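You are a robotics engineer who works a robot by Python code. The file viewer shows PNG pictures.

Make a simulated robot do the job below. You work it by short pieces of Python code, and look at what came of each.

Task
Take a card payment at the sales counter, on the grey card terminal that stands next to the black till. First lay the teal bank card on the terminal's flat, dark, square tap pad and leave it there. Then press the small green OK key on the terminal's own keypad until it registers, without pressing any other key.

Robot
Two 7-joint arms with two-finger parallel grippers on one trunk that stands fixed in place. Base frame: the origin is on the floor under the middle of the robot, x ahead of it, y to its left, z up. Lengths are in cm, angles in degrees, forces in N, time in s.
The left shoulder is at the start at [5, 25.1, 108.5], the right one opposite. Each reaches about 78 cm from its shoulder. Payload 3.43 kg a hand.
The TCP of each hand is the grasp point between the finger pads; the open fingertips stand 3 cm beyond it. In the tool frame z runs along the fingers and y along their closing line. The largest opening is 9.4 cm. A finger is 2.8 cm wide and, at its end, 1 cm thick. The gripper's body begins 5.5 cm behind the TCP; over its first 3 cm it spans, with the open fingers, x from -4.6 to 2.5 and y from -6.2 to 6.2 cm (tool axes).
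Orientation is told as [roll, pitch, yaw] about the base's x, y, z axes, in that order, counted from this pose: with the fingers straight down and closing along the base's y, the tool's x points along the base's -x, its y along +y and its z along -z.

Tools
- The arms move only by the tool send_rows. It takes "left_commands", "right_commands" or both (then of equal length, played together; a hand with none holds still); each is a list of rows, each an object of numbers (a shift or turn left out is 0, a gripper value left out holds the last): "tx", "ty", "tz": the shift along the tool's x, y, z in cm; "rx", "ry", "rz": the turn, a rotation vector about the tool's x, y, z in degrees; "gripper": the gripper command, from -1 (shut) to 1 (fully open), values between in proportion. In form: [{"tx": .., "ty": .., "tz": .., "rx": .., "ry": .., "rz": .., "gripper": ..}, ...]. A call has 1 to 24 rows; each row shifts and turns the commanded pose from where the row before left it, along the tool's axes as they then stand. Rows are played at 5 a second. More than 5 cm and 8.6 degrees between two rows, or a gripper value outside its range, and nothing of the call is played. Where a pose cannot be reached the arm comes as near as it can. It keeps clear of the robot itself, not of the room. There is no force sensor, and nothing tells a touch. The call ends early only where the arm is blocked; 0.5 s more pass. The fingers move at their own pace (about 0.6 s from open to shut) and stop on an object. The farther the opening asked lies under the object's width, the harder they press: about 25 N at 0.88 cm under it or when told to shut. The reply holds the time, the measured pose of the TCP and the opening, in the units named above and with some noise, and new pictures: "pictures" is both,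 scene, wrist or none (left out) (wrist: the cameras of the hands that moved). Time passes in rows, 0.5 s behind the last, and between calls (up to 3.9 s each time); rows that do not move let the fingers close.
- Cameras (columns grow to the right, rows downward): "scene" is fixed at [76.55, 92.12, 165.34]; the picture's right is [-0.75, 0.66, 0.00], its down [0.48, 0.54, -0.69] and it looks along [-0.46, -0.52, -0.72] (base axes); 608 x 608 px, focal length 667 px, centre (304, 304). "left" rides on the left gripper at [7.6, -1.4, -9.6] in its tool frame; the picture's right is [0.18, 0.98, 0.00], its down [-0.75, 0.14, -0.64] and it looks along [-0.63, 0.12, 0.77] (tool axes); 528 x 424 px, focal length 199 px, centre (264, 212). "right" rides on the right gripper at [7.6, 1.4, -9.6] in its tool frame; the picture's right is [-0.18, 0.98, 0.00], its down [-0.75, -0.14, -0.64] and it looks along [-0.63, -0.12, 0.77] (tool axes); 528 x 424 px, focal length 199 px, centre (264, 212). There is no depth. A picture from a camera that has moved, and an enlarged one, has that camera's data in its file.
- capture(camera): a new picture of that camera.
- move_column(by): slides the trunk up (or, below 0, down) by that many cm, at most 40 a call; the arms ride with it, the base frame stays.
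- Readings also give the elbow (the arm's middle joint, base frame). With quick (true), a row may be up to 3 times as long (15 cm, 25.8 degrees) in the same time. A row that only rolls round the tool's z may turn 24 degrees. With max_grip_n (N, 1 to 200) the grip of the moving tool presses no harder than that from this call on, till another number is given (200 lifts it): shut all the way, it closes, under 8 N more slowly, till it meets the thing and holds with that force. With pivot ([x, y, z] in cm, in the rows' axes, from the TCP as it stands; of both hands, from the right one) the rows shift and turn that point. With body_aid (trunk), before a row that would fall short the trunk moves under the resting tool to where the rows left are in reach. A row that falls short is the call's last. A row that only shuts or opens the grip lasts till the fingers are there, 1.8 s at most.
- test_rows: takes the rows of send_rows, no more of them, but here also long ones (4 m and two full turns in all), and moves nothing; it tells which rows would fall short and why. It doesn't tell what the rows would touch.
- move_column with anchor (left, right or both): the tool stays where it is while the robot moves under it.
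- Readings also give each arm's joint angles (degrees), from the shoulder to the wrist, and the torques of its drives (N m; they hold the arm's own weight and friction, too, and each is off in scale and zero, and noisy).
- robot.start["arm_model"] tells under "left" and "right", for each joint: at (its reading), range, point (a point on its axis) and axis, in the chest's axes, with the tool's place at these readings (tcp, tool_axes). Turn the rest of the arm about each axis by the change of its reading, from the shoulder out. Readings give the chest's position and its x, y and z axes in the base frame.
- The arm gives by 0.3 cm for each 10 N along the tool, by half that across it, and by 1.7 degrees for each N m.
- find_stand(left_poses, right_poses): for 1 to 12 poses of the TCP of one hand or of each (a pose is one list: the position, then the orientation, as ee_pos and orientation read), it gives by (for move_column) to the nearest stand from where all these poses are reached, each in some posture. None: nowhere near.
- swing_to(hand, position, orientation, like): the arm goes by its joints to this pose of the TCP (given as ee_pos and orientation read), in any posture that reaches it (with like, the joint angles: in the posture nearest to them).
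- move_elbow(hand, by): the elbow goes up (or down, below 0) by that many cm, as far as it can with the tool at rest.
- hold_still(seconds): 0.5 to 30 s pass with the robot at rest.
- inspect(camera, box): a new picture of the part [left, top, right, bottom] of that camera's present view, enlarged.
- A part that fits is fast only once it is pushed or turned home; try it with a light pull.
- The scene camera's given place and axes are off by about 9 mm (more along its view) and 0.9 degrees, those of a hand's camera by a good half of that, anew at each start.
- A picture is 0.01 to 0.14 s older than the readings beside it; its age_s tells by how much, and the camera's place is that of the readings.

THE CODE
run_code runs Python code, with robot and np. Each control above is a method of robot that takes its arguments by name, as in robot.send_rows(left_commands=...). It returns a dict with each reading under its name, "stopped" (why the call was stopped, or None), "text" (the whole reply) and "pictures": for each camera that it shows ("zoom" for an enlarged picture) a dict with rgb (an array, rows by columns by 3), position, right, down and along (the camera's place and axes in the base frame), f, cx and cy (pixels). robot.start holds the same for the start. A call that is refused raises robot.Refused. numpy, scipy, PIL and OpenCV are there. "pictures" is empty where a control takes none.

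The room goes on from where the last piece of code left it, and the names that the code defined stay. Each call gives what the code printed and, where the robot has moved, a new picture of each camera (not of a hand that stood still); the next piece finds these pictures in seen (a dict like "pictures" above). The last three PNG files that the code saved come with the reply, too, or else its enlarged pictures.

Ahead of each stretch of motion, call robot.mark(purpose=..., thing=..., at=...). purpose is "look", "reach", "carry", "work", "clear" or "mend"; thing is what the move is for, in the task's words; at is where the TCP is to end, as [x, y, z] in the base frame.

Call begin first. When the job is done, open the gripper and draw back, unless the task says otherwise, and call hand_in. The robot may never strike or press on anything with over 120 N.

Request:
begin()

```text
The code runs in /workdir/runs/start0.
time: 0.0
left_ee_pos: [18.69, 28.52, 120.12]
left_orientation: [0.0, 0.0, -0.1]
left_gripper_width: 9.42
left_joint angles: [15.1, 126.4, 41.7, 117.6, -25.9, 111.4, -129.1]
left_joint torques: [1.71, 5.02, 2.59, -3.77, 0.03, 0.03, 0.05]
left_elbow: [1.52, 47.91, 126.85]
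right_ee_pos: [40.3, 1.02, 116.48]
right_orientation: [0.1, 0.0, -0.1]
right_gripper_width: 9.38
right_joint angles: [118.6, 0.4, -75.5, 64.9, -68.2, 113.8, -107.1]
right_joint torques: [12.49, 1.95, 3.38, -1.95, 0.14, 0.0, 0.0]
right_elbow: [30.71, -23.58, 123.44]
trunk travel left (down, up): [-30.0, 13.2]
chest position: [0.09, -0.04, 108.42]
chest axes: [[1.0, 0.0, 0.0], [0.0, 1.0, 0.0], [0.0, 0.0, 1.0]]
at 0 s; pictures: scene, right, left
```

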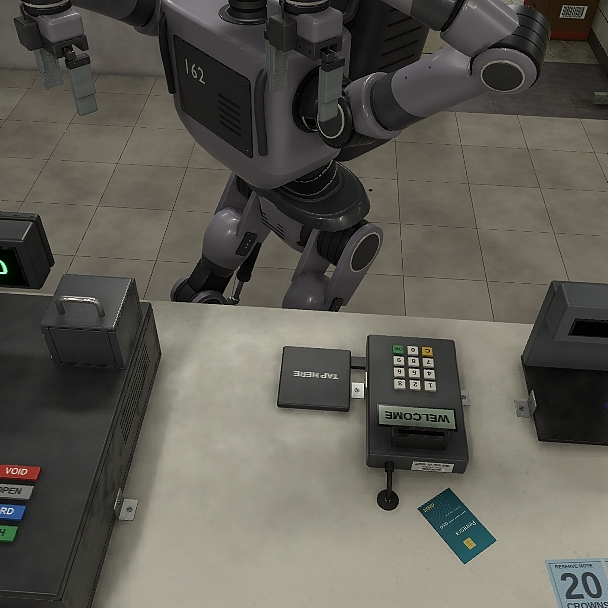

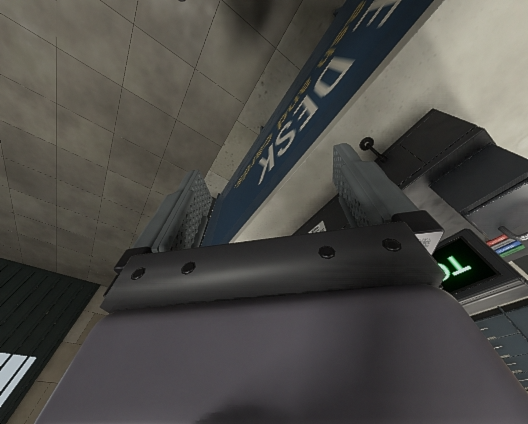

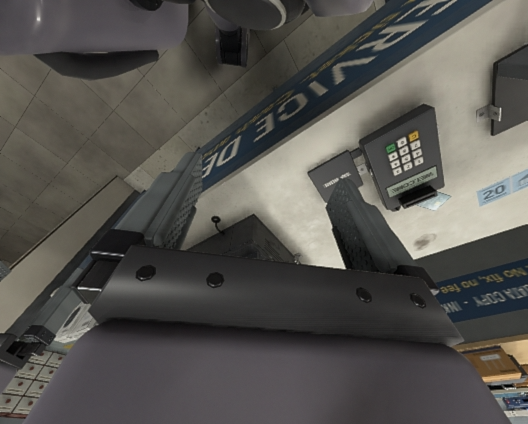

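```python
import json
from PIL import Image
s=robot.start
print(s.keys())
for k,v in s['pictures'].items():
    print(k,{a:(b if a!='rgb' else b.shape) for a,b in v.items()})
print(s['arm_model'])
print(s['text'])
z=robot.inspect(camera='scene',box=[260,320,520,580])
Image.fromarray(z['pictures']['zoom']['rgb']).save('z1.png')
print({a:(b if a!='rgb' else b.shape) for a,b in z['pictures']['zoom'].items()})
z2=robot.inspect(camera='scene',box=[400,470,510,580])
Image.fromarray(z2['pictures']['zoom']['rgb']).save('z2.png')
z3=robot.inspect(camera='left',box=[290,90,480,250])
Image.fromarray(z3['pictures']['zoom']['rgb']).save('z3.png')
```

```text
dict_keys(['stopped', 'text', 'time', 'left_ee_pos', 'left_orientation', 'left_gripper_width', 'left_joint angles', 'left_joint torques', 'left_elbow', 'right_ee_pos', 'right_orientation', 'right_gripper_width', 'right_joint angles', 'right_joint torques', 'right_elbow', 'trunk travel left (down, up)', 'chest position', 'chest axes', 'pictures', 'arm_model'])
scene {'position': array([ 76.55,  92.12, 165.34]), 'right': array([-0.7478,  0.6639,  0.    ]), 'down': array([ 0.479 ,  0.5396, -0.6924]), 'along': array([-0.4597, -0.5178, -0.7215]), 'f': 667.0, 'cx': 304.0, 'cy': 304.0, 'age_s': 0.074, 'rgb': (608, 608, 3)}
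right {'position': array([ 32.71,   2.32, 126.17]), 'right': array([0.1835, 0.983 , 0.0013]), 'down': array([ 0.7528, -0.1413,  0.6429]), 'along': array([ 0.6322, -0.117 , -0.7659]), 'f': 198.8, 'cx': 264.0, 'cy': 212.0, 'age_s': 0.047, 'rgb': (424, 528, 3)}
left {'position': array([ 10.99,  27.17, 129.77]), 'right': array([-0.1817,  0.9833, -0.0014]), 'down': array([0.7543, 0.1404, 0.6414]), 'along': array([ 0.6308,  0.1155, -0.7673]), 'f': 198.8, 'cx': 264.0, 'cy': 212.0, 'age_s': 0.015, 'rgb': (424, 528, 3)}
{'left': {'at': [15.07, 126.36, 41.73, 117.57, -25.89, 111.45, -129.12], 'range': [[-66.0, 170.0], [-23.0, 147.0], [-147.0, 147.0], [2.0, 144.0], [-164.0, 164.0], [-115.0, 115.0], [-172.0, 172.0]], 'point': [[5.0, 18.67, 0.0], [5.0, 25.11, 0.0], [3.62, 32.3, 5.11], [1.57, 48.29, 18.46], [7.25, 42.7, 23.5], [18.73, 28.55, 30.67], [18.73, 28.54, 25.17]], 'axis': [[0.0, -1.0, 0.0], [0.9656, 0.0, 0.2601], [0.1542, -0.8053, -0.5724], [0.799, 0.4424, -0.4072], [-0.5866, 0.7225, -0.3659], [0.7766, 0.63, -0.001], [0.0006, 0.0008, 1.0]], 'slides': [False, False, False, False, False, False, False], 'tcp': [18.72, 28.53, 11.67], 'tool_axes': [[-1.0, 0.0012, 0.0006], [0.0012, 1.0, -0.0008], [-0.0006, -0.0008, -1.0]]}, 'right': {'at': [118.62, 0.37, -75.52, 64.94, -68.2, 113.81, -107.06], 'range': [[-66.0, 170.0], [-23.0, 147.0], [-147.0, 147.0], [2.0, 144.0], [-164.0, 164.0], [-115.0, 115.0], [-172.0, 172.0]], 'point': [[5.0, -18.67, 0.0], [5.0, -25.11, 0.0], [12.84, -25.17, 4.28], [30.89, -23.37, 14.7], [35.05, -16.15, 19.11], [40.31, 0.98, 27.03], [40.31, 0.98, 21.53]], 'axis': [[0.0, -1.0, 0.0], [0.479, 0.0, -0.8778], [0.8778, -0.0065, 0.479], [-0.4652, -0.2501, 0.8491], [0.2683, 0.8743, 0.4045], [-0.956, 0.2933, 0.0], [0.0003, 0.0009, -1.0]], 'slides': [False, False, False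, False, False, False, False], 'tcp': [40.31, 0.99, 8.03], 'tool_axes': [[-1.0, 0.0, -0.0003], [0.0, 1.0, 0.0009], [0.0003, 0.0009, -1.0]]}}
time: 0.0
left_ee_pos: [18.69, 28.52, 120.12]
left_orientation: [0.0, 0.0, -0.1]
left_gripper_width: 9.42
left_joint angles: [15.1, 126.4, 41.7, 117.6, -25.9, 111.4, -129.1]
left_joint torques: [1.71, 5.02, 2.59, -3.77, 0.03, 0.03, 0.05]
left_elbow: [1.52, 47.91, 126.85]
right_ee_pos: [40.3, 1.02, 116.48]
right_orientation: [0.1, 0.0, -0.1]
right_gripper_width: 9.38
right_joint angles: [118.6, 0.4, -75.5, 64.9, -68.2, 113.8, -107.1]
right_joint torques: [12.49, 1.95, 3.38, -1.95, 0.14, 0.0, 0.0]
right_elbow: [30.71, -23.58, 123.44]
trunk travel left (down, up): [-30.0, 13.2]
chest position: [0.09, -0.04, 108.42]
chest axes: [[1.0, 0.0, 0.0], [0.0, 1.0, 0.0], [0.0, 0.0, 1.0]]
{'position': array([ 76.55,  92.12, 165.34]), 'right': array([-0.7478,  0.6639,  0.    ]), 'down': array([ 0.479 ,  0.5396, -0.6924]), 'along': array([-0.4597, -0.5178, -0.7215]), 'f': 1559.9, 'cx': 102.9, 'cy': -37.4, 'age_s': 0.074, 'rgb': (608, 608, 3)}
at 0 s; pictures: z1.png, z2.png, z3.png
```

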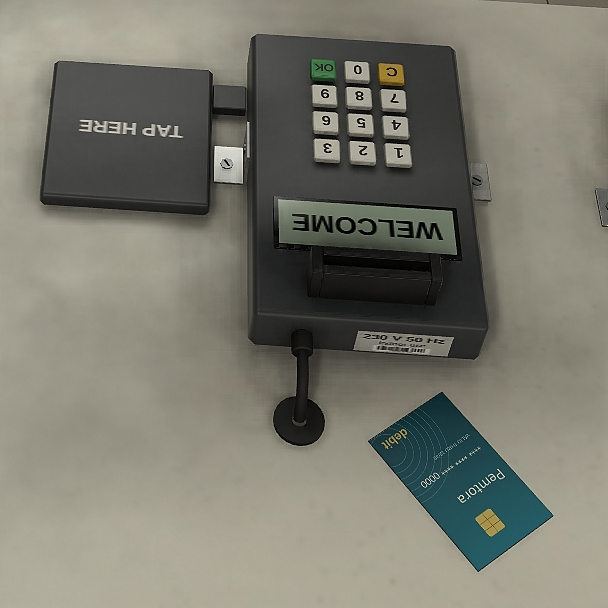

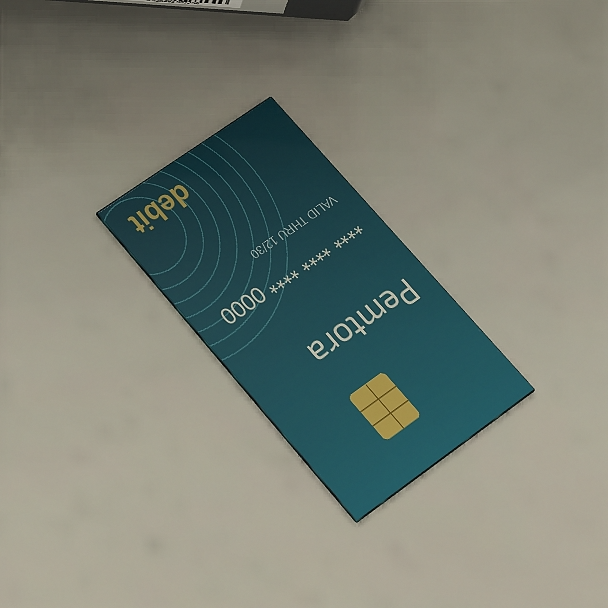

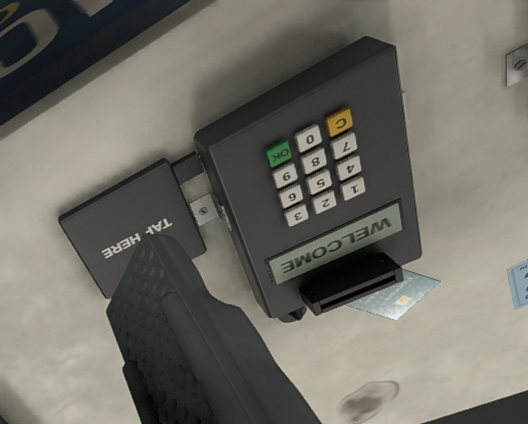

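```python
def ray(p,u,v):
    d=np.array(p['along'])+np.array(p['right'])*(u-p['cx'])/p['f']+np.array(p['down'])*(v-p['cy'])/p['f']
    return np.array(p['position'],float),d/np.linalg.norm(d)
def tri(*obs):
    A=np.zeros((3,3));b=np.zeros(3);R=[]
    for p,u,v in obs:
        o,d=ray(p,u,v);M=np.eye(3)-np.outer(d,d);A+=M;b+=M@o;R.append((o,d))
    x=np.linalg.solve(A,b)
    return x,[round(float(np.linalg.norm(np.cross(x-o,d))),2) for o,d in R]
def onz(p,u,v,z):
    o,d=ray(p,u,v);return o+d*(z-o[2])/d[2]
def proj(p,x):
    d=np.array(x)-p['position'];zz=d@p['along']
    return np.array([p['cx']+p['f']*(d@p['right'])/zz,p['cy']+p['f']*(d@p['down'])/zz])
np.set_printoptions(precision=2,suppress=True)
Z1=z['pictures']['zoom'];Z2=z2['pictures']['zoom'];Z3=z3['pictures']['zoom']
pairs={'OK':((323,69),(278,153)),'C':((391,72),(340,121)),'1':((398,153),(353,188)),'3':((326,149),(295,215)),'5':((360,123),(319,181)),
'padNR':((55,61),(58,218)),'padNL':((211,70),(167,159)),'cardFL':((553,517),(440,281)),'cardFR':((478,571),(397,319)),'screw':((227,163),(204,211))}
for k,(a,b) in pairs.items():
    print(k,*tri((Z1,*a),(Z3,*b)))
cc=[(271,97),(96,213),(357,521),(534,390)]
for zz in [78,80,82,84,86,88,90]:
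    P=np.array([onz(Z2,*c,zz) for c in cc])
    print(zz,P.mean(0),[round(float(np.linalg.norm(P[i]-P[(i+1)%4])),2) for i in range(4)])
```

```text
OK [23.02 54.68 89.76] [1.28, 1.28]
C [19.95 57.66 89.86] [1.31, 1.31]
1 [24.51 62.17 89.88] [1.3, 1.3]
3 [27.58 59.14 89.83] [1.28, 1.28]
5 [24.5  59.14 89.84] [1.31, 1.31]
padNR [33.53 40.94 86.03] [1.39, 1.39]
padNL [26.26 48.23 86.23] [1.33, 1.33]
cardFL [33.46 81.71 85.33] [1.4, 1.4]
cardFR [38.74 81.   85.36] [1.46, 1.46]
screw [30.47 54.06 85.68] [1.36, 1.36]
78 [33.13 74.84 78.  ] [5.89, 9.5, 5.85, 9.46]
80 [34.12 75.24 80.  ] [5.75, 9.28, 5.72, 9.25]
82 [35.12 75.64 82.  ] [5.62, 9.07, 5.58, 9.03]
84 [36.11 76.03 84.  ] [5.48, 8.85, 5.45, 8.81]
86 [37.11 76.43 86.  ] [5.35, 8.63, 5.32, 8.6]
88 [38.1  76.82 88.  ] [5.21, 8.41, 5.18, 8.38]
90 [39.1  77.22 90.  ] [5.08, 8.2, 5.05, 8.16]
at 0 s; pictures: none, as the robot has not moved
```

```python
a=robot.inspect(camera='scene',box=[250,20,370,140]);ZL=a['pictures']['zoom']
Image.fromarray(ZL['rgb']).save('z1.png')
a=robot.inspect(camera='scene',box=[5,10,125,130]);ZR=a['pictures']['zoom']
Image.fromarray(ZR['rgb']).save('z2.png')
a=robot.inspect(camera='left',box=[300,100,528,300]);Z4=a['pictures']['zoom']
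Image.fromarray(Z4['rgb']).save('z3.png')
```

```text
at 0 s; pictures: z1.png, z2.png, z3.png
```

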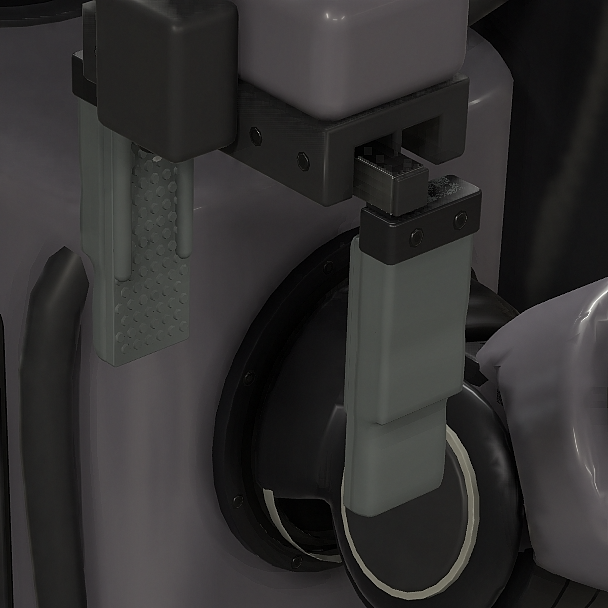

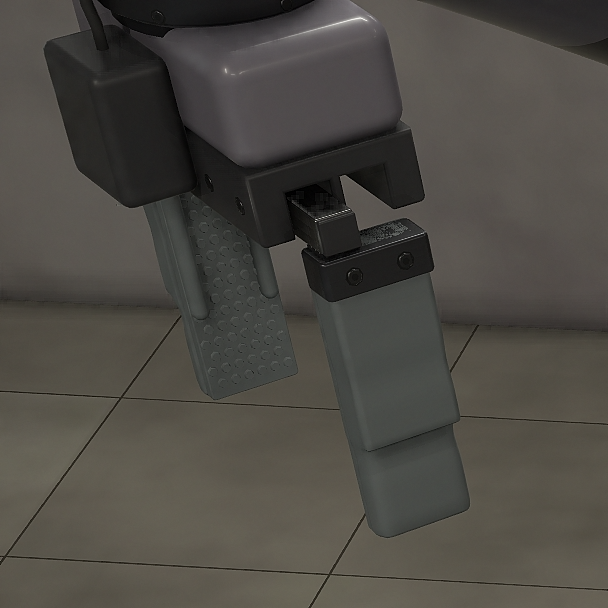

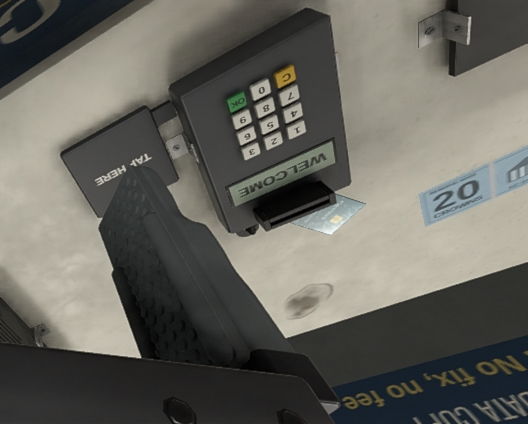

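```python
L=np.array(s['left_ee_pos']);Rr=np.array(s['right_ee_pos'])
pts=[(ZL,L+[1.4,-4.71,-3],(115,366)),(ZL,L+[-1.4,-4.71,-3],(188,339)),(ZL,L+[1.4,5.71,-3],(362,519)),(ZL,L+[-1.4,5.71,-3],(443,488)),
(ZR,Rr+[1.4,-4.69,-3],(214,400)),(ZR,Rr+[-1.4,-4.69,-3],(297,373)),(ZR,Rr+[1.4,5.69,-3],(385,540)),(ZR,Rr+[-1.4,5.69,-3],(471,509))]
for p,x,uv in pts: print(proj(p,x),uv,(np.array(uv)-proj(p,x))*667/p['f'])
a=robot.inspect(camera='left',box=[320,160,400,240]);Z5=a['pictures']['zoom']
Image.fromarray(Z5['rgb']).save('z1.png')
a=robot.inspect(camera='left',box=[140,135,220,215]);Z6=a['pictures']['zoom']
Image.fromarray(Z6['rgb']).save('z2.png')
a=robot.inspect(camera='scene',box=[345,325,455,435]);Z7=a['pictures']['zoom']
Image.fromarray(Z7['rgb']).save('z3.png')
```

```text
[163.53 365.85] (115, 366) [-9.58  0.03]
[237.64 333.49] (188, 339) [-9.8   1.09]
[414.7  511.49] (362, 519) [-10.4    1.48]
[489.64 475.2 ] (443, 488) [-9.2   2.53]
[283.76 424.45] (214, 400) [-13.77  -4.82]
[366.78 394.14] (297, 373) [-13.77  -4.17]
[454.48 559.66] (385, 540) [-13.71  -3.88]
[539.79 525.94] (471, 509) [-13.58  -3.34]
at 0 s; pictures: z1.png, z2.png, z3.png
```

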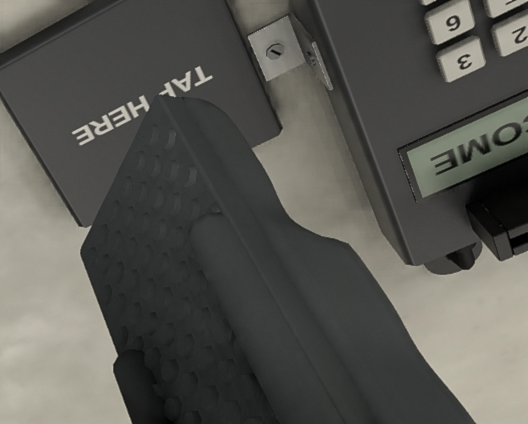

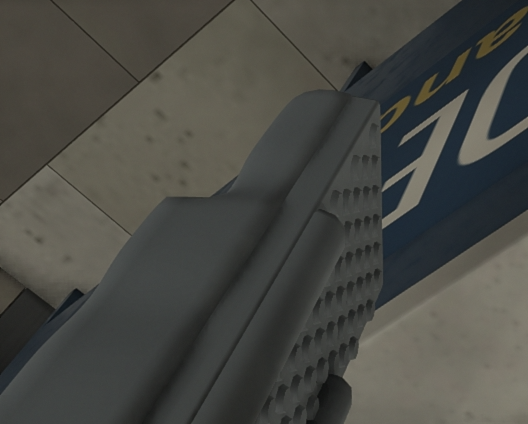

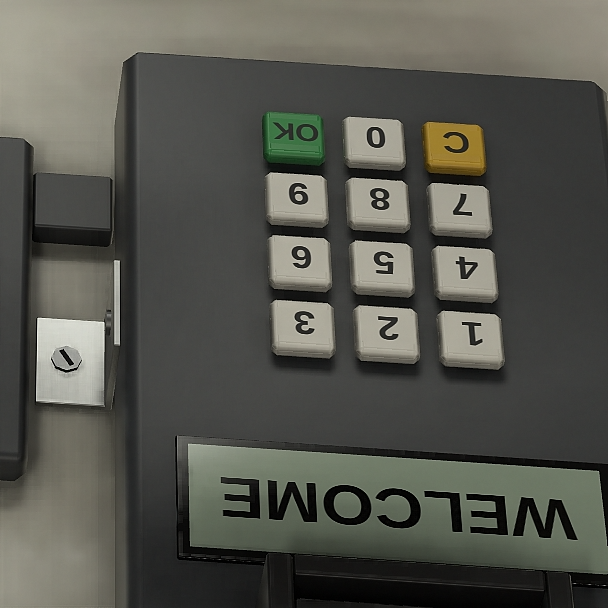

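```python
from scipy.spatial.transform import Rotation as Rot
from scipy.optimize import least_squares
R0=np.diag([-1.,1,-1])
def Rof(o): return Rot.from_euler('xyz',o,degrees=True).as_matrix()@R0
def oof(R): return Rot.from_matrix(R@R0.T).as_euler('xyz',degrees=True)
def corr(p,e):
    # e: shift (cam axes, cm), rotvec (cam axes, deg)
    C=np.stack([p['right'],p['down'],p['along']],1)
    q=dict(p);q['position']=np.array(p['position'])+C@e[:3]
    C2=C@Rot.from_rotvec(np.radians(e[3:])).as_matrix()
    q['right'],q['down'],q['along']=C2.T
    return q
OBS=[] # (cam, pic, name or xyz, uv, sigma in native px)
def add(cam,p,n,uv,sig=0.4):
    OBS.append((cam,{k:v for k,v in p.items() if k!='rgb'},n,np.array(uv,float),sig))
for p,x,uv in pts: add('scene',p,x,uv,1.0)
for k,(a,b) in pairs.items():
    if k in('cardFL','cardFR'): add('left',Z3,k,b,0.6);continue
    add('scene',Z1,k,a,0.6);add('left',Z3,k,b,0.6)
for k,c in zip(['cardNL','cardNR','cardFR','cardFL'],cc): add('scene',Z2,k,c,0.3)
add('left',Z5,L+[-1.4,4.71,-3],(158,95),1.0);add('left',Z5,L+[1.4,4.71,-3],(81,252),1.0)
add('left',Z6,L+[-1.4,-4.71,-3],(379,100),1.0);add('left',Z6,L+[1.4,-4.71,-3],(382,289),1.0)
for c,p,n,uv,sg in OBS[-4:]: print(proj(p,n),uv)
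def BA(cardsize=True,verbose=True,extra=None):
    names=sorted({o[2] for o in OBS if isinstance(o[2],str)})
    x0=[np.zeros(12)]
    for n in names:
        ob=[(o[1],*o[3]) for o in OBS if isinstance(o[2],str) and o[2]==n]
        x0.append(tri(*ob)[0] if len(ob)>1 and np.ptp([o[0]['position'] for o in ob],axis=0).max()>3 else onz(*ob[0],86))
    x0=np.concatenate(x0)
    def res(x,split=False):
        E={'scene':x[:6],'left':x[6:12]};P={n:x[12+3*i:15+3*i] for i,n in enumerate(names)}
        r=[]
        for c,p,n,uv,sg in OBS:
            X=P[n] if isinstance(n,str) else n
            r.append((proj(corr(p,E[c]),X)-uv)*(667 if c=='scene' else 198.8)/p['f']/sg)
        if split: return E,P,r
        r.append(x[:6]/[.5,.5,.8,.6,.6,.6]);r.append(x[6:12]/[.3,.3,.4,.35,.35,.35])
        cs=[P[k] for k in ['cardNL','cardNR','cardFR','cardFL']]
        r.append([(c[2]-cs[0][2])/0.02 for c in cs[1:]])
        if cardsize: r.append([(np.linalg.norm(cs[i]-cs[(i+1)%4])-[5.4,8.56][i%2])/0.05 for i in range(4)])
        r.append([(P[k][2]-P['OK'][2])/0.03 for k in ['C','1','3','5']])
        if extra: r.append(extra(P))
        return np.concatenate(r)
    sol=least_squares(res,x0,loss='soft_l1',f_scale=2)
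    E,P,r=res(sol.x,True)
    cov=np.linalg.pinv(sol.jac.T@sol.jac);sd=np.sqrt(np.diag(cov))
    if verbose:
        print(E,'cost',sol.cost)
        for i,n in enumerate(names): print(n,P[n],sd[12+3*i:15+3*i])
        print('big',[(o[0],o[2],rr.round(1)) for o,rr in zip(OBS,r) if np.abs(rr).max()>2])
    return E,P
E,P=BA(False);E,P=BA(True)
```

```text
[109.14  91.68] [158.  95.]
[ 37.23 249.59] [ 81. 252.]
[358.06 104.31] [379. 100.]
[363.65 287.69] [382. 289.]
{'scene': array([ 0.14, -0.18,  1.16,  0.16,  1.04, -0.91]), 'left': array([-0.42, -0.08,  0.51,  0.02, -0.11,  0.  ])} cost 8.82064266734032
1 [23.74 62.18 90.08] [0.18 0.18 0.24]
3 [26.78 59.14 90.08] [0.18 0.17 0.24]
5 [23.74 59.17 90.08] [0.18 0.18 0.24]
C [19.23 57.73 90.08] [0.18 0.18 0.24]
OK [22.28 54.74 90.08] [0.17 0.17 0.24]
cardFL [32.56 81.56 85.64] [0.24 0.24 0.38]
cardFR [37.89 80.83 85.64] [0.24 0.22 0.38]
cardNL [31.42 73.03 85.64] [0.23 0.21 0.38]
cardNR [36.79 72.27 85.64] [0.23 0.2  0.38]
padNL [25.41 48.33 86.56] [0.17 0.16 0.27]
padNR [32.54 41.06 86.39] [0.16 0.17 0.27]
screw [29.58 54.09 85.98] [0.18 0.17 0.29]
big []
{'scene': array([ 0.21, -0.12,  1.29,  0.22,  1.  , -0.95]), 'left': array([-0.43, -0.1 ,  0.51, -0.05, -0.07,  0.05])} cost 9.24206960835442
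1 [23.75 62.16 90.17] [0.18 0.18 0.18]
3 [26.79 59.13 90.17] [0.17 0.17 0.18]
5 [23.75 59.15 90.17] [0.17 0.17 0.18]
C [19.25 57.71 90.17] [0.17 0.17 0.18]
OK [22.3  54.73 90.17] [0.17 0.17 0.18]
cardFL [32.56 81.5  85.8 ] [0.24 0.2  0.27]
cardFR [37.89 80.77 85.8 ] [0.24 0.2  0.27]
cardNL [31.44 73.   85.8 ] [0.23 0.2  0.27]
cardNR [36.79 72.26 85.8 ] [0.23 0.19 0.27]
padNL [25.42 48.32 86.66] [0.17 0.16 0.21]
padNR [32.54 41.07 86.48] [0.16 0.16 0.22]
screw [29.58 54.08 86.08] [0.18 0.17 0.23]
big []
at 0 s; pictures: none, as the robot has not moved
```

```python
cS=lambda p:corr(p,E['scene']); cL=lambda p:corr(p,E['left'])
print('display/slot')
for n,a,b in [('dispNR',(274,198),(264,260)),('dispNL',(460,207),(402,199)),('dispFR',(274,247),(273,287)),('dispFL',(462,260),(406,229)),('slotFR',(311,268),(316,315)),('slotFL',(443,279),(403,277)),('topFL',(488,329),(422,257)),('topFR',(253,314),(268,317)),('topNR',(252,35),(196,135)),('topNL',(454,46),(393,45))]:
    print(n,*tri((cS(Z1),*a),(cL(Z3),*b)))
for uv in [(250,345),(478,358),(298,421)]: print('base',onz(cS(Z1),*uv,85.7))
for uv in [(55,61),(211,70),(209,206),(41,197)]: print('pad',onz(cS(Z1),*uv,86.7))
for uv in [(380,268),(528,222)]: print('far edge',onz(cL(s['pictures']['left']),*uv,85.7))
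cs=np.array([P[k] for k in ['cardNL','cardNR','cardFR','cardFL']]);cen=cs.mean(0);ax=(cs[2]+cs[3]-cs[0]-cs[1]);ax/=np.linalg.norm(ax);az=np.degrees(np.arctan2(ax[1],ax[0]));print(cen,az)
def Rg(yaw,lean): return Rot.from_euler('ZY',[yaw,-lean],degrees=True).as_matrix()@R0
print(Rg(az,8)[:,2],oof(Rg(az,8)))
for lean in [0,3,6,10]:
  for off in [0,-1,-2,-2.8]:
    R=Rg(az,lean);tip=cen+ax*off;tcp=tip-3*R[:,2]
    r=robot.find_stand(left_poses=[list(tcp)+list(oof(R)),list(tcp+[0,0,6])+list(oof(R))])
    print(lean,off,r['text'][:150].replace('\n',' | '))
```

```text
display/slot
dispNR [31.48 59.4  89.77] [0.03, 0.03]
dispNL [23.93 66.97 90.  ] [0.11, 0.11]
dispFR [33.97 61.8  89.86] [0.03, 0.03]
dispFL [26.45 69.38 89.83] [0.02, 0.02]
slotFR [34.73 65.11 92.36] [0.07, 0.07]
slotFL [29.72 70.14 92.1 ] [0.02, 0.02]
topFL [28.74 73.1  89.62] [0.01, 0.01]
topFR [37.69 63.88 89.31] [0.01, 0.01]
topNR [22.54 48.85 88.44] [0.11, 0.11]
topNL [14.09 58.54 89.49] [0.12, 0.12]
base [37.43 63.87 85.7 ]
base [28.18 72.95 85.7 ]
base [38.78 68.91 85.7 ]
pad [32.69 41.16 86.7 ]
pad [25.45 48.34 86.7 ]
pad [33.05 55.94 86.7 ]
pad [40.33 48.83 86.7 ]
far edge [66.21 80.85 85.7 ]
far edge [ 36.77 111.28  85.7 ]
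[34.67 76.88 85.8 ] 82.56830916055742
[ 0.02  0.14 -0.99] [ 0.   -8.   82.57]
0 0 by: None
0 -1 by: None
0 -2 by: None
0 -2.8 by: None
3 0 by: None
3 -1 by: None
3 -2 by: None
3 -2.8 by: None
6 0 by: None
6 -1 by: None
6 -2 by: None
6 -2.8 by: 0.0
10 0 by: None
10 -1 by: 0.0
10 -2 by: 0.0
10 -2.8 by: 0.0
at 0 s; pictures: scene
```

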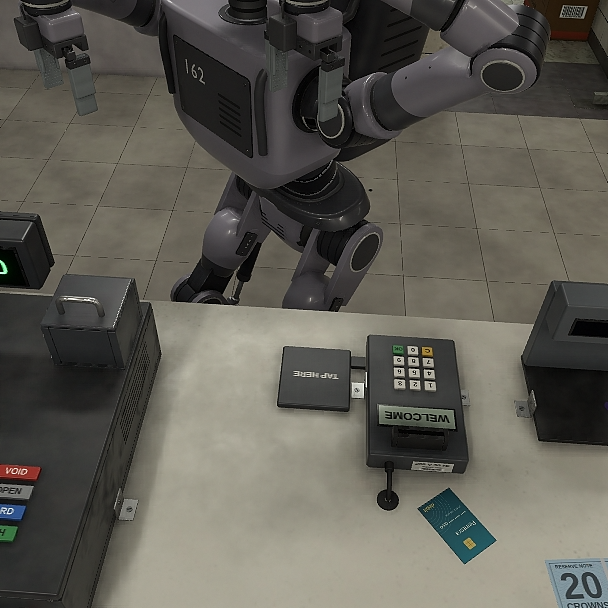

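```python
from scipy.spatial.transform import Slerp
def rows_from(poses,p0,Rs):
    rows=[];p=np.array(p0,float);R=Rs
    for q in poses:
        d=R.T@(np.array(q[0])-p);w=np.degrees(Rot.from_matrix(R.T@q[1]).as_rotvec())
        row=dict(tx=d[0],ty=d[1],tz=d[2],rx=w[0],ry=w[1],rz=w[2])
        if len(q)>2 and q[2] is not None: row['gripper']=q[2]
        rows.append({k:float(v) for k,v in row.items()});p=np.array(q[0],float);R=q[1]
    return rows
p0=np.array(s['left_ee_pos']);Rs=Rof(s['left_orientation'])
M=s['arm_model']['left']
def fk(q):
    T=np.eye(4);out=[]
    for i in range(7):
        a=np.array(M['axis'][i]);a=a/np.linalg.norm(a);pt=np.array(M['point'][i])
        out.append(T[:3,:3]@pt+T[:3,3])
        Ri=Rot.from_rotvec(a*np.radians(q[i]-M['at'][i])).as_matrix();Ti=np.eye(4);Ti[:3,:3]=Ri;Ti[:3,3]=pt-Ri@pt;T=T@Ti
    return T[:3,:3]@np.array(M['tcp'])+T[:3,3],T[:3,:3]@np.array(M['tool_axes']).T,np.array(out)
for j4 in [2,6,10,15,20,30,40]:
    q=list(M['at']);q[3]=j4;o=fk(q)[2];print(j4,np.linalg.norm(o[5]-o[1]))
for lean,off in [(0,-2.8),(3,-2.8),(3,-2),(5,-2),(5,-1),(6,0),(8,0),(8,-1),(10,0),(12,0)]:
    R=Rg(az,lean);tip=cen+ax*off;tcp=tip-3*R[:,2]
    r=robot.test_rows(left_commands=rows_from([(tcp+[0,0,8]-ax*1.5,R),(tcp,R)],p0,Rs))
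    print(lean,off,round(np.linalg.norm(tcp-19*R[:,2]-[5.09,25.07,108.42]),1),r['text'][:400].replace('\n',' | '))
```

```text
2 58.6202927958573
6 58.68847529777877
10 58.685174268867044
15 58.58053869926138
20 58.36442212832411
30 57.599604510670865
40 56.39654713193597
0 -2.8 57.1 every row is in reach
3 -2.8 56.0 every row is in reach
3 -2 56.8 every row is in reach
5 -2 56.1 every row is in reach
5 -1 57.0 every row is in reach
6 0 57.5 every row is in reach
8 0 56.8 every row is in reach
8 -1 55.9 every row is in reach
10 0 56.2 every row is in reach
12 0 55.5 every row is in reach
at 0 s; pictures: scene
```

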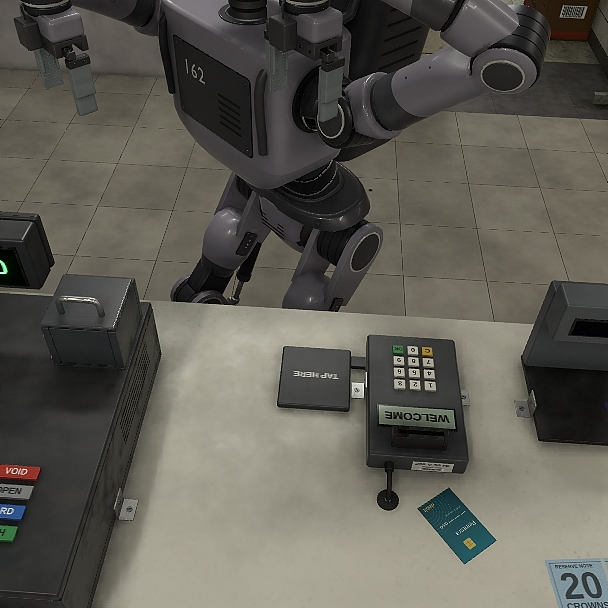

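```python
def bez(Ps,t):
    Ps=[np.array(p,float) for p in Ps]
    while len(Ps)>1: Ps=[a*(1-t)+b*t for a,b in zip(Ps[:-1],Ps[1:])]
    return Ps[0]
def path(Ps,Ra,Rb,n,g=None,rot_span=(0,1)):
    ts=np.linspace(0,1,400);X=np.array([bez(Ps,t) for t in ts]);S=np.r_[0,np.cumsum(np.linalg.norm(np.diff(X,axis=0),axis=1))]
    sl=Slerp([0,1],Rot.from_matrix([Ra,Rb]));out=[]
    for i in range(1,n+1):
        u=i/n;e=0.3*u+0.7*(3*u*u-2*u**3)
        x=bez(Ps,np.interp(e*S[-1],S,ts));w=np.clip((e-rot_span[0])/(rot_span[1]-rot_span[0]),0,1)
        out.append((x,sl(w).as_matrix(),None if g is None else g[0]+(g[1]-g[0])*e))
    return out
cmd=[p0.copy(),Rs.copy()]
def go(poses,test=False,**kw):
    rows=rows_from(poses,*cmd)
    if test: return robot.test_rows(left_commands=rows)['text']
    r=robot.send_rows(left_commands=rows,**kw)
    cmd[0]=np.array(poses[-1][0],float);cmd[1]=poses[-1][1]
    print('stopped',r['stopped'],'cmd',cmd[0],oof(cmd[1]))
    print({k:r[k] for k in r if k.startswith('left') or k=='chest position'})
    return r
gw=lambda w:2*w/9.4-1
Rc=Rg(az,0);pre=cen+ax*-2.3;pre[2]=93.3
ps=path([p0,(25,47,117),(33.4,73.3,107),pre],Rs,Rc,17,g=(1,gw(7.0)),rot_span=(0,0.9))
for q in ps: print(q[0],oof(q[1])[2].round(1))
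t=go(ps,test=True);print(t)
if 'every row is in reach' in t:
    robot.mark(purpose='reach',thing='teal bank card',at=[float(v) for v in pre])
    r=go(ps)
```

```text
[ 19.15  29.86 119.88] 2.2
[ 19.84  31.89 119.49] 5.6
[ 20.72  34.52 118.92] 10.1
[ 21.77  37.64 118.16] 15.4
[ 22.94  41.16 117.2 ] 21.4
[ 24.21  44.96 116.02] 28.0
[ 25.53  48.95 114.62] 35.0
[ 26.87  53.01 113.  ] 42.2
[ 28.21  57.03 111.16] 49.5
[ 29.5   60.91 109.11] 56.7
[ 30.71  64.52 106.85] 63.7
[ 31.81  67.73 104.41] 70.2
[ 32.73  70.4  101.84] 76.3
[33.46 72.42 99.23] 81.6
[33.96 73.72 96.77] 82.6
[34.25 74.38 94.71] 82.6
[34.38 74.6  93.3 ] 82.6
every row is in reach
stopped None cmd [34.38 74.6  93.3 ] [ 0.    0.   82.57]
{'left_ee_pos': [34.44, 74.59, 93.19], 'left_orientation': [0.3, 0.1, 82.4], 'left_gripper_width': 7.03, 'left_joint angles': [-56.1, 114.9, 13.7, 28.0, -44.0, 83.6, -147.0], 'left_joint torques': [8.58, 8.14, 1.96, -3.1, -0.07, -0.06, 0.11], 'left_elbow': [16.92, 51.81, 114.21], "left joints allow a turn about the tool's z of": [20.0, -330.0], 'chest position': [-0.0, -0.08, 108.57]}
at 4 s; pictures: scene, left
```

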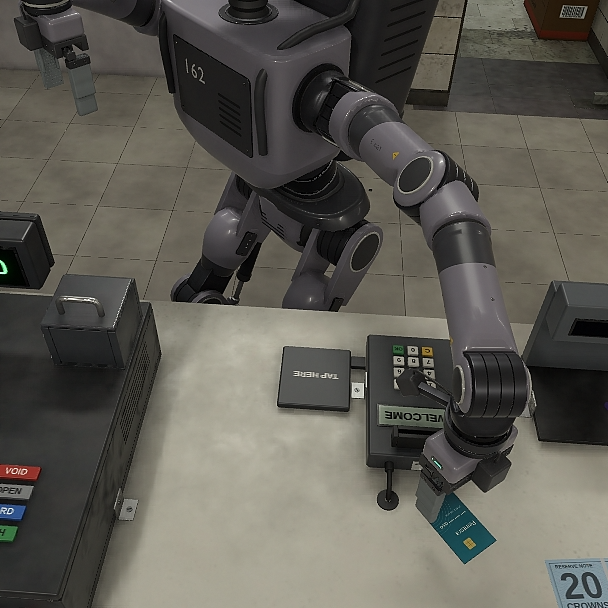

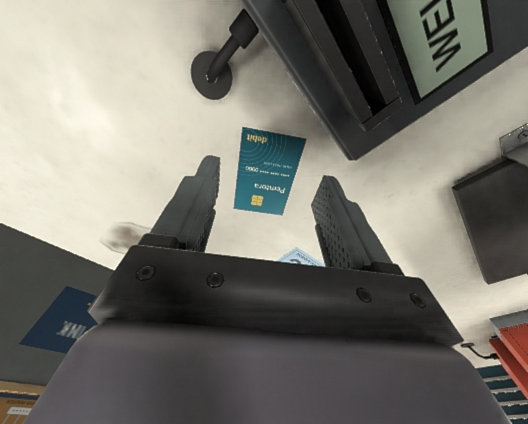

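```python
rA=r
a=robot.inspect(camera='left',box=[195,110,345,230]);A1=a['pictures']['zoom']
Image.fromarray(A1['rgb']).save('z1.png')
a=robot.inspect(camera='scene',box=[400,460,510,570]);A2=a['pictures']['zoom']
Image.fromarray(A2['rgb']).save('z2.png')
a=robot.inspect(camera='left',box=[170,0,500,170]);A3=a['pictures']['zoom']
Image.fromarray(A3['rgb']).save('z3.png')
print(a['text'])
for k in ['cardNL','cardNR','cardFR','cardFL']: print(k,proj(cL(A1),P[k]))
print(A1['position'],A1['along'],seen['left']['position'],seen['left']['along'],A3['position'],A3['along'])
```

```text
1.60 times; it has an f, cx and cy of its own
cardNL [392.51 103.67]
cardNR [167.03  59.63]
cardFR [136.09 347.05]
cardFL [306.85 371.24]
[ 34.97  66.91 102.96] [-0.04  0.64 -0.77] [ 34.97  66.91 102.96] [-0.04  0.64 -0.77] [ 34.97  66.91 102.96] [-0.04  0.64 -0.77]
at 4 s; pictures: z1.png, z2.png, z3.png
```

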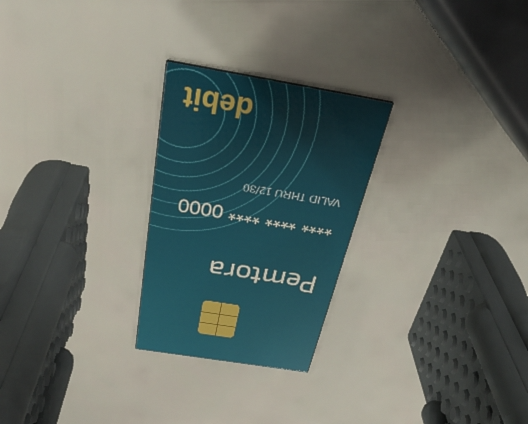

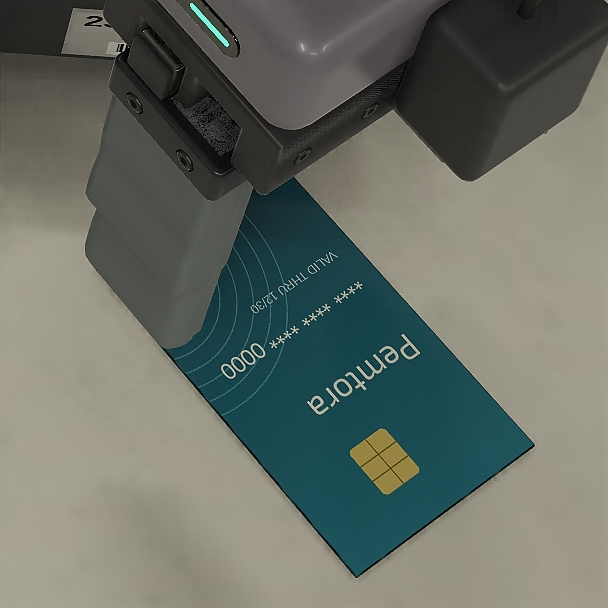

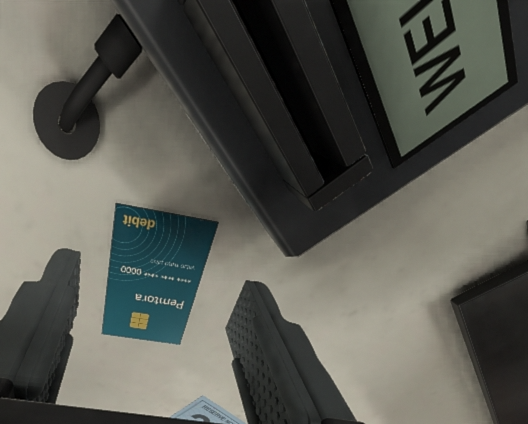

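```python
for k,uv in zip(['cardNL','cardNR','cardFR','cardFL'],[(393,103),(166,62),(135.5,348),(308,372)]): add('left',A1,k,uv,0.4)
pm=np.array(rA['left_ee_pos']);Rm=Rof(rA['left_orientation']);hw=rA['left_gripper_width']/2
for t,uv in [((1.4,hw,3),(453,231)),((-1.4,hw,3),(408,336)),((1.4,-hw,3),(89,168))]:
    X=pm+Rm@np.array(t);print(proj(cL(A1),X),uv);add('left',A1,X,uv,1.0)
for t,uv in [((1.4,-hw-1,3),(84,255)),((-1.4,-hw-1,3),(165,352))]:
    X=pm+Rm@np.array(t);print(proj(cS(A2),X),uv)
E,P=BA(True)
E2,P2=BA(False)
cs=np.array([P[k] for k in ['cardNL','cardNR','cardFR','cardFL']]);cen=cs.mean(0);ax=(cs[2]+cs[3]-cs[0]-cs[1]);ax/=np.linalg.norm(ax);az=np.degrees(np.arctan2(ax[1],ax[0]));print(cen,az)
a=robot.inspect(camera='left',box=[235,115,315,165]);A4=a['pictures']['zoom']
Image.fromarray(A4['rgb']).save('z1.png');print(A4['f'])
```

```text
[458.7 220. ] (453, 231)
[411.05 331.09] (408, 336)
[ 98.4  157.58] (89, 168)
[ 78.71 238.42] (84, 255)
[163.96 339.7 ] (165, 352)
{'scene': array([ 0.25, -0.05,  1.41,  0.29,  0.98, -0.98]), 'left': array([-0.36, -0.18,  0.49, -0.11, -0.15,  0.06])} cost 18.1041013287469
1 [23.73 62.11 90.21] [0.1  0.09 0.12]
3 [26.76 59.08 90.2 ] [0.1  0.09 0.12]
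5 [23.73 59.1  90.2 ] [0.1  0.09 0.12]
C [19.23 57.66 90.21] [0.1  0.09 0.12]
OK [22.27 54.69 90.2 ] [0.1  0.09 0.12]
cardFL [32.51 81.42 85.83] [0.05 0.08 0.12]
cardFR [37.86 80.71 85.84] [0.05 0.07 0.12]
cardNL [31.4  72.92 85.84] [0.04 0.06 0.12]
cardNR [36.76 72.22 85.84] [0.04 0.06 0.12]
padNL [25.39 48.29 86.7 ] [0.11 0.1  0.17]
padNR [32.5  41.05 86.52] [0.12 0.12 0.19]
screw [29.55 54.04 86.12] [0.11 0.1  0.18]
big [('left', array([30.75, 73.66, 90.21]), array([ 0.8, -2.2]))]
{'scene': array([ 0.22, -0.08,  1.37,  0.26,  1.  , -0.97]), 'left': array([-0.36, -0.18,  0.49, -0.09, -0.15,  0.06])} cost 18.018711653360675
1 [23.72 62.12 90.19] [0.1  0.1  0.14]
3 [26.76 59.09 90.18] [0.1  0.1  0.14]
5 [23.72 59.11 90.19] [0.1  0.1  0.14]
C [19.23 57.67 90.19] [0.1  0.1  0.14]
OK [22.27 54.7  90.18] [0.1  0.1  0.14]
cardFL [32.51 81.45 85.8 ] [0.05 0.12 0.18]
cardFR [37.86 80.73 85.8 ] [0.05 0.11 0.18]
cardNL [31.4  72.93 85.8 ] [0.05 0.08 0.18]
cardNR [36.76 72.23 85.81] [0.04 0.07 0.18]
padNL [25.39 48.3  86.67] [0.11 0.1  0.19]
padNR [32.5  41.05 86.49] [0.12 0.12 0.21]
screw [29.55 54.05 86.1 ] [0.11 0.1  0.2 ]
big [('left', array([30.75, 73.66, 90.21]), array([ 0.8, -2.2]))]
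[34.63 76.82 85.84] 82.60545093800063
1311.8
at 4 s; pictures: z1.png
```

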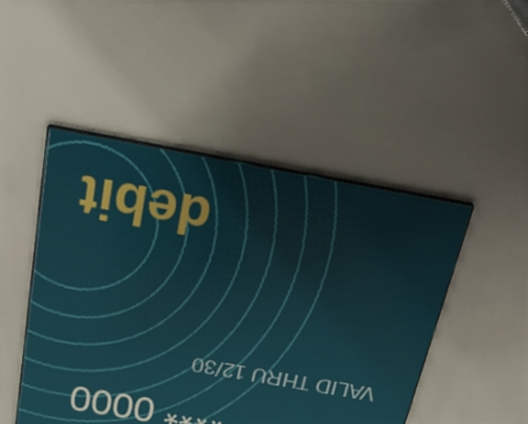

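```python
g=cen+ax*-2.3;g[2]=88.7;g[0]-=0.04
Rc=Rg(az,0)
a0=cmd[0].copy()
ps=[(a0+(g-a0)*f,Rc,gw(6.5)) for f in [0.2,0.5,0.75,0.9,0.97,1.0]]
robot.mark(purpose='reach',thing='teal bank card',at=[float(v) for v in g])
r=go(ps)
a=robot.inspect(camera='left',box=[190,130,360,260]);B1=a['pictures']['zoom']
Image.fromarray(B1['rgb']).save('z1.png')
a=robot.inspect(camera='scene',box=[400,460,510,570]);B2=a['pictures']['zoom']
Image.fromarray(B2['rgb']).save('z2.png')
```

```text
stopped None cmd [34.3  74.54 88.7 ] [ 0.    0.   82.61]
{'left_ee_pos': [34.28, 74.63, 89.14], 'left_orientation': [0.1, 0.0, 82.4], 'left_gripper_width': 6.45, 'left_joint angles': [-62.1, 113.3, 15.4, 30.3, -41.6, 77.8, -146.8], 'left_joint torques': [5.38, 5.38, 2.11, -1.93, 0.33, -0.26, 0.03], 'left_elbow': [16.63, 52.09, 112.37], "left joints allow a turn about the tool's z of": [30.0, -330.0], 'chest position': [-0.04, -0.07, 108.52]}
at 5 s; pictures: scene, left, z1.png, z2.png
```

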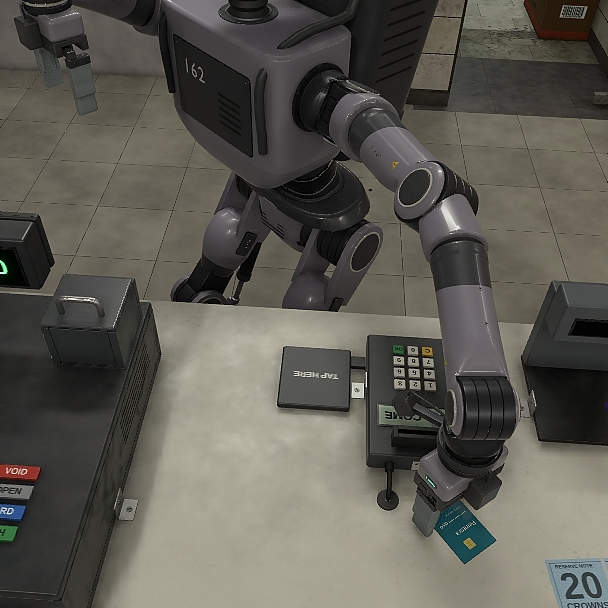

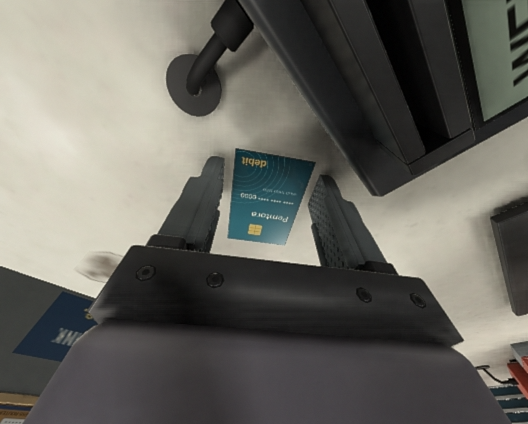

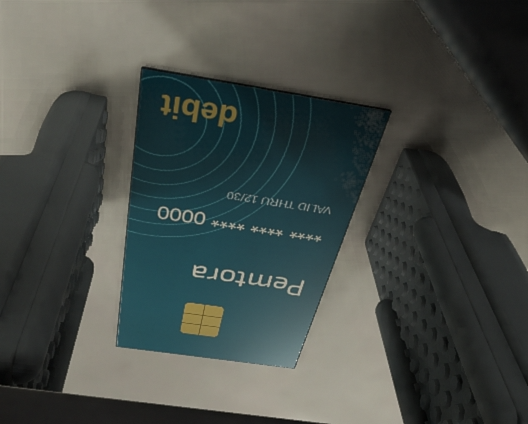

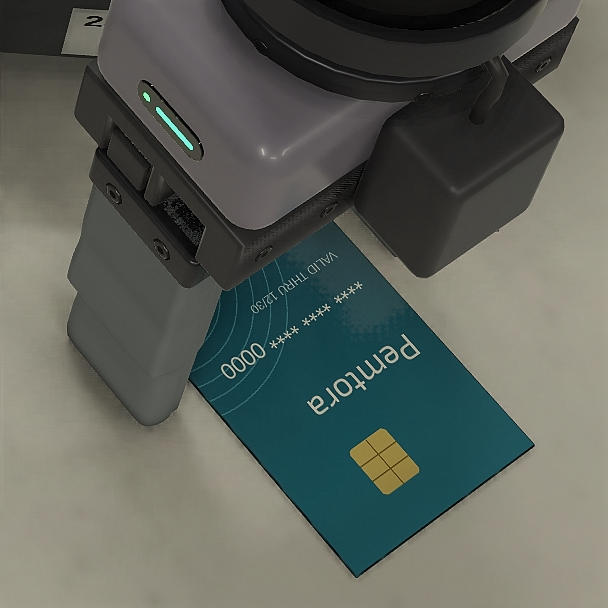

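```python
rB=r
for k,uv in zip(['cardNL','cardNR','cardFR','cardFL'],[(391,111),(141.5,70),(116,346),(295.5,368)]):
    print(proj(cL(B1),P[k]),uv);add('left',B1,k,uv,0.4)
E,P=BA(True)
pm=np.array(rB['left_ee_pos']);Rm=Rof(rB['left_orientation']);hw=rB['left_gripper_width']/2
for uv in [(404,149),(365,243),(106,98)]:
    for zz in [85.8,86.0,86.14]: print(uv,zz,Rm.T@(onz(cL(B1),*uv,zz)-pm))
def jac(q):
    T=np.eye(3);tcp,R,pt=fk(q);J=[]
    for i in range(7):
        a=np.array(M['axis'][i]);a/=np.linalg.norm(a);w=T@a
        J.append(np.r_[np.cross(w,(tcp+3*R[:,2]-pt[i])/100),w])
        T=T@Rot.from_rotvec(a*np.radians(q[i]-M['at'][i])).as_matrix()
    return np.array(J)
J=jac(rB['left_joint angles']);dt=np.array(rB['left_joint torques'])-rA['left_joint torques']
print(J,dt,np.linalg.lstsq(J[:,:3],-dt,rcond=None)[0])
print(fk(rB['left_joint angles'])[0]+rB['chest position'],fk(rA['left_joint angles'])[0]+rA['chest position'])
for i in range(3):
    c=robot.capture(camera='left');print(c['pictures']['left']['position'],c.get('left_ee_pos'))
```

```text
[382.62 112.42] (391, 111)
[133.58  69.04] (141.5, 70)
[110.98 345.19] (116, 346)
[288.46 367.12] (295.5, 368)
{'scene': array([ 0.27,  0.07,  1.45,  0.38,  1.  , -1.06]), 'left': array([-0.41, -0.15,  0.53,  0.03, -0.03,  0.2 ])} cost 37.6457705735449
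1 [23.68 62.13 90.28] [0.1  0.09 0.11]
3 [26.72 59.11 90.27] [0.1  0.09 0.11]
5 [23.68 59.13 90.28] [0.1  0.09 0.11]
C [19.19 57.69 90.28] [0.1  0.09 0.11]
OK [22.23 54.72 90.27] [0.1  0.09 0.11]
cardFL [32.41 81.42 85.82] [0.05 0.07 0.1 ]
cardFR [37.76 80.71 85.82] [0.05 0.07 0.1 ]
cardNL [31.29 72.92 85.82] [0.04 0.06 0.1 ]
cardNR [36.65 72.23 85.82] [0.04 0.06 0.1 ]
padNL [25.33 48.32 86.75] [0.11 0.1  0.16]
padNR [32.43 41.08 86.54] [0.12 0.12 0.18]
screw [29.49 54.07 86.17] [0.11 0.1  0.17]
big [('left', 'cardNL', array([3.2, 0.1])), ('left', 'cardNR', array([ 3.4, -0. ])), ('left', 'cardFR', array([2.5, 0.7])), ('left', 'cardFL', array([2. , 0.3])), ('left', array([30.75, 73.66, 90.21]), array([ 1.1, -2.3])), ('left', 'cardNL', array([-2.1,  0.4])), ('left', 'cardFL', array([-2.4, -0.3]))]
(404, 149) 85.8 [1.27 3.4  3.35]
(404, 149) 86.0 [1.37 3.32 3.15]
(404, 149) 86.14 [1.44 3.26 3.01]
(365, 243) 85.8 [-1.48  3.39  3.35]
(365, 243) 86.0 [-1.34  3.31  3.15]
(365, 243) 86.14 [-1.24  3.25  3.01]
(106, 98) 85.8 [ 1.29 -3.32  3.33]
(106, 98) 86.0 [ 1.39 -3.29  3.13]
(106, 98) 86.14 [ 1.46 -3.27  2.99]
[[ 0.23  0.    0.29  0.   -1.    0.  ]
 [ 0.44 -0.15  0.23  0.47  0.   -0.88]
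 [ 0.3  -0.13  0.1  -0.35 -0.92 -0.19]
 [ 0.04 -0.29 -0.21 -0.66  0.38 -0.65]
 [ 0.16 -0.14  0.   -0.64 -0.74  0.21]
 [-0.14 -0.17  0.   -0.76  0.65 -0.  ]
 [ 0.   -0.    0.    0.    0.    1.  ]] [-3.2  -2.76  0.15  1.17  0.4  -0.2  -0.08] [-1.29 -1.98 10.69]
[34.26 74.57 88.9 ] [34.43 74.56 93.31]
[34.65 66.77 98.71] None
[34.65 66.77 98.71] None
[34.65 66.77 98.71] None
at 5 s; pictures: none, as the robot has not moved
```

```python
g2=cmd[0]+[0,0,0.22]
robot.mark(purpose='reach',thing='teal bank card',at=[float(v) for v in g2])
r=go([(g2,Rc,None),(g2,Rc,-1)],max_grip_n=8)
a=robot.inspect(camera='left',box=[190,130,360,260]);C1=a['pictures']['zoom']
Image.fromarray(C1['rgb']).save('z1.png')
a=robot.inspect(camera='scene',box=[400,460,510,570]);C2=a['pictures']['zoom']
Image.fromarray(C2['rgb']).save('z2.png')
```

```text
stopped None cmd [34.3  74.54 88.92] [ 0.    0.   82.61]
{'left_ee_pos': [34.25, 74.58, 89.14], 'left_orientation': [0.0, -0.1, 82.5], 'left_gripper_width': 5.37, 'left_joint angles': [-60.4, 113.0, 14.6, 31.7, -42.5, 77.4, -146.0], 'left_joint torques': [7.82, 6.04, 2.12, -2.71, -0.02, -0.07, 0.03], 'left_elbow': [16.79, 52.2, 112.74], "left joints allow a turn about the tool's z of": [30.0, -330.0], 'chest position': [0.01, -0.02, 108.5]}
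at 7 s; pictures: scene, left, z1.png, z2.png
```

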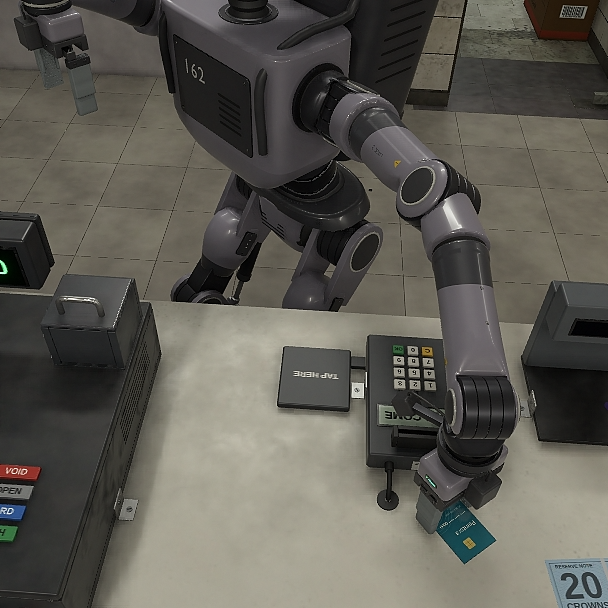

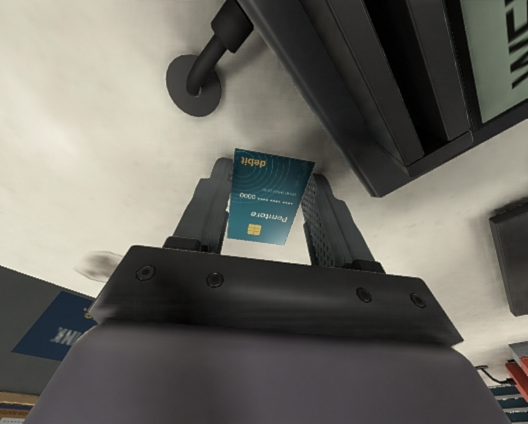

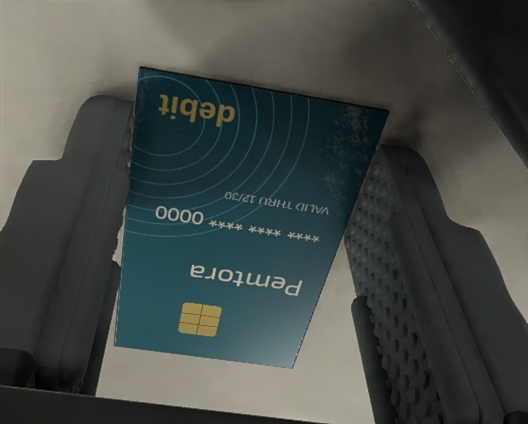

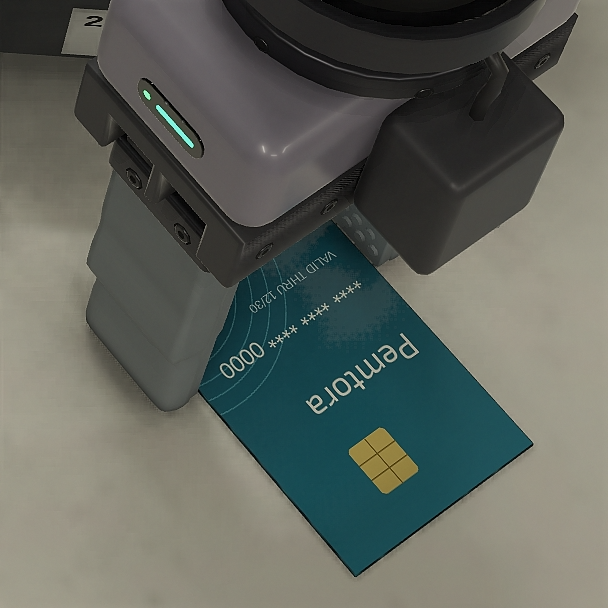

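```python
rC=r
a0=cmd[0].copy();up=a0+[0,-0.2,4.6]
robot.mark(purpose='carry',thing='teal bank card',at=[float(v) for v in up])
r=go([(a0+[0,0,0.5],Rc,None),(a0+[0,0,1.6],Rc,None),(a0+[0,-0.05,3.2],Rc,None),(up,Rc,None)])
a=robot.inspect(camera='left',box=[190,130,360,260]);D1=a['pictures']['zoom']
Image.fromarray(D1['rgb']).save('z1.png')
a=robot.inspect(camera='scene',box=[265,325,375,435]);D2=a['pictures']['zoom']
Image.fromarray(D2['rgb']).save('z2.png')
```

```text
stopped None cmd [34.3  74.34 93.52] [ 0.    0.   82.61]
{'left_ee_pos': [34.43, 74.34, 93.44], 'left_orientation': [0.0, -0.1, 82.5], 'left_gripper_width': 5.37, 'left_joint angles': [-51.1, 114.0, 11.3, 32.3, -46.2, 82.4, -144.8], 'left_joint torques': [7.59, 9.52, 2.91, -3.57, 0.12, 0.13, 0.01], 'left_elbow': [15.92, 52.0, 114.82], "left joints allow a turn about the tool's z of": [30.0, -330.0], 'chest position': [0.01, -0.07, 108.62]}
at 8 s; pictures: scene, left, z1.png, z2.png
```

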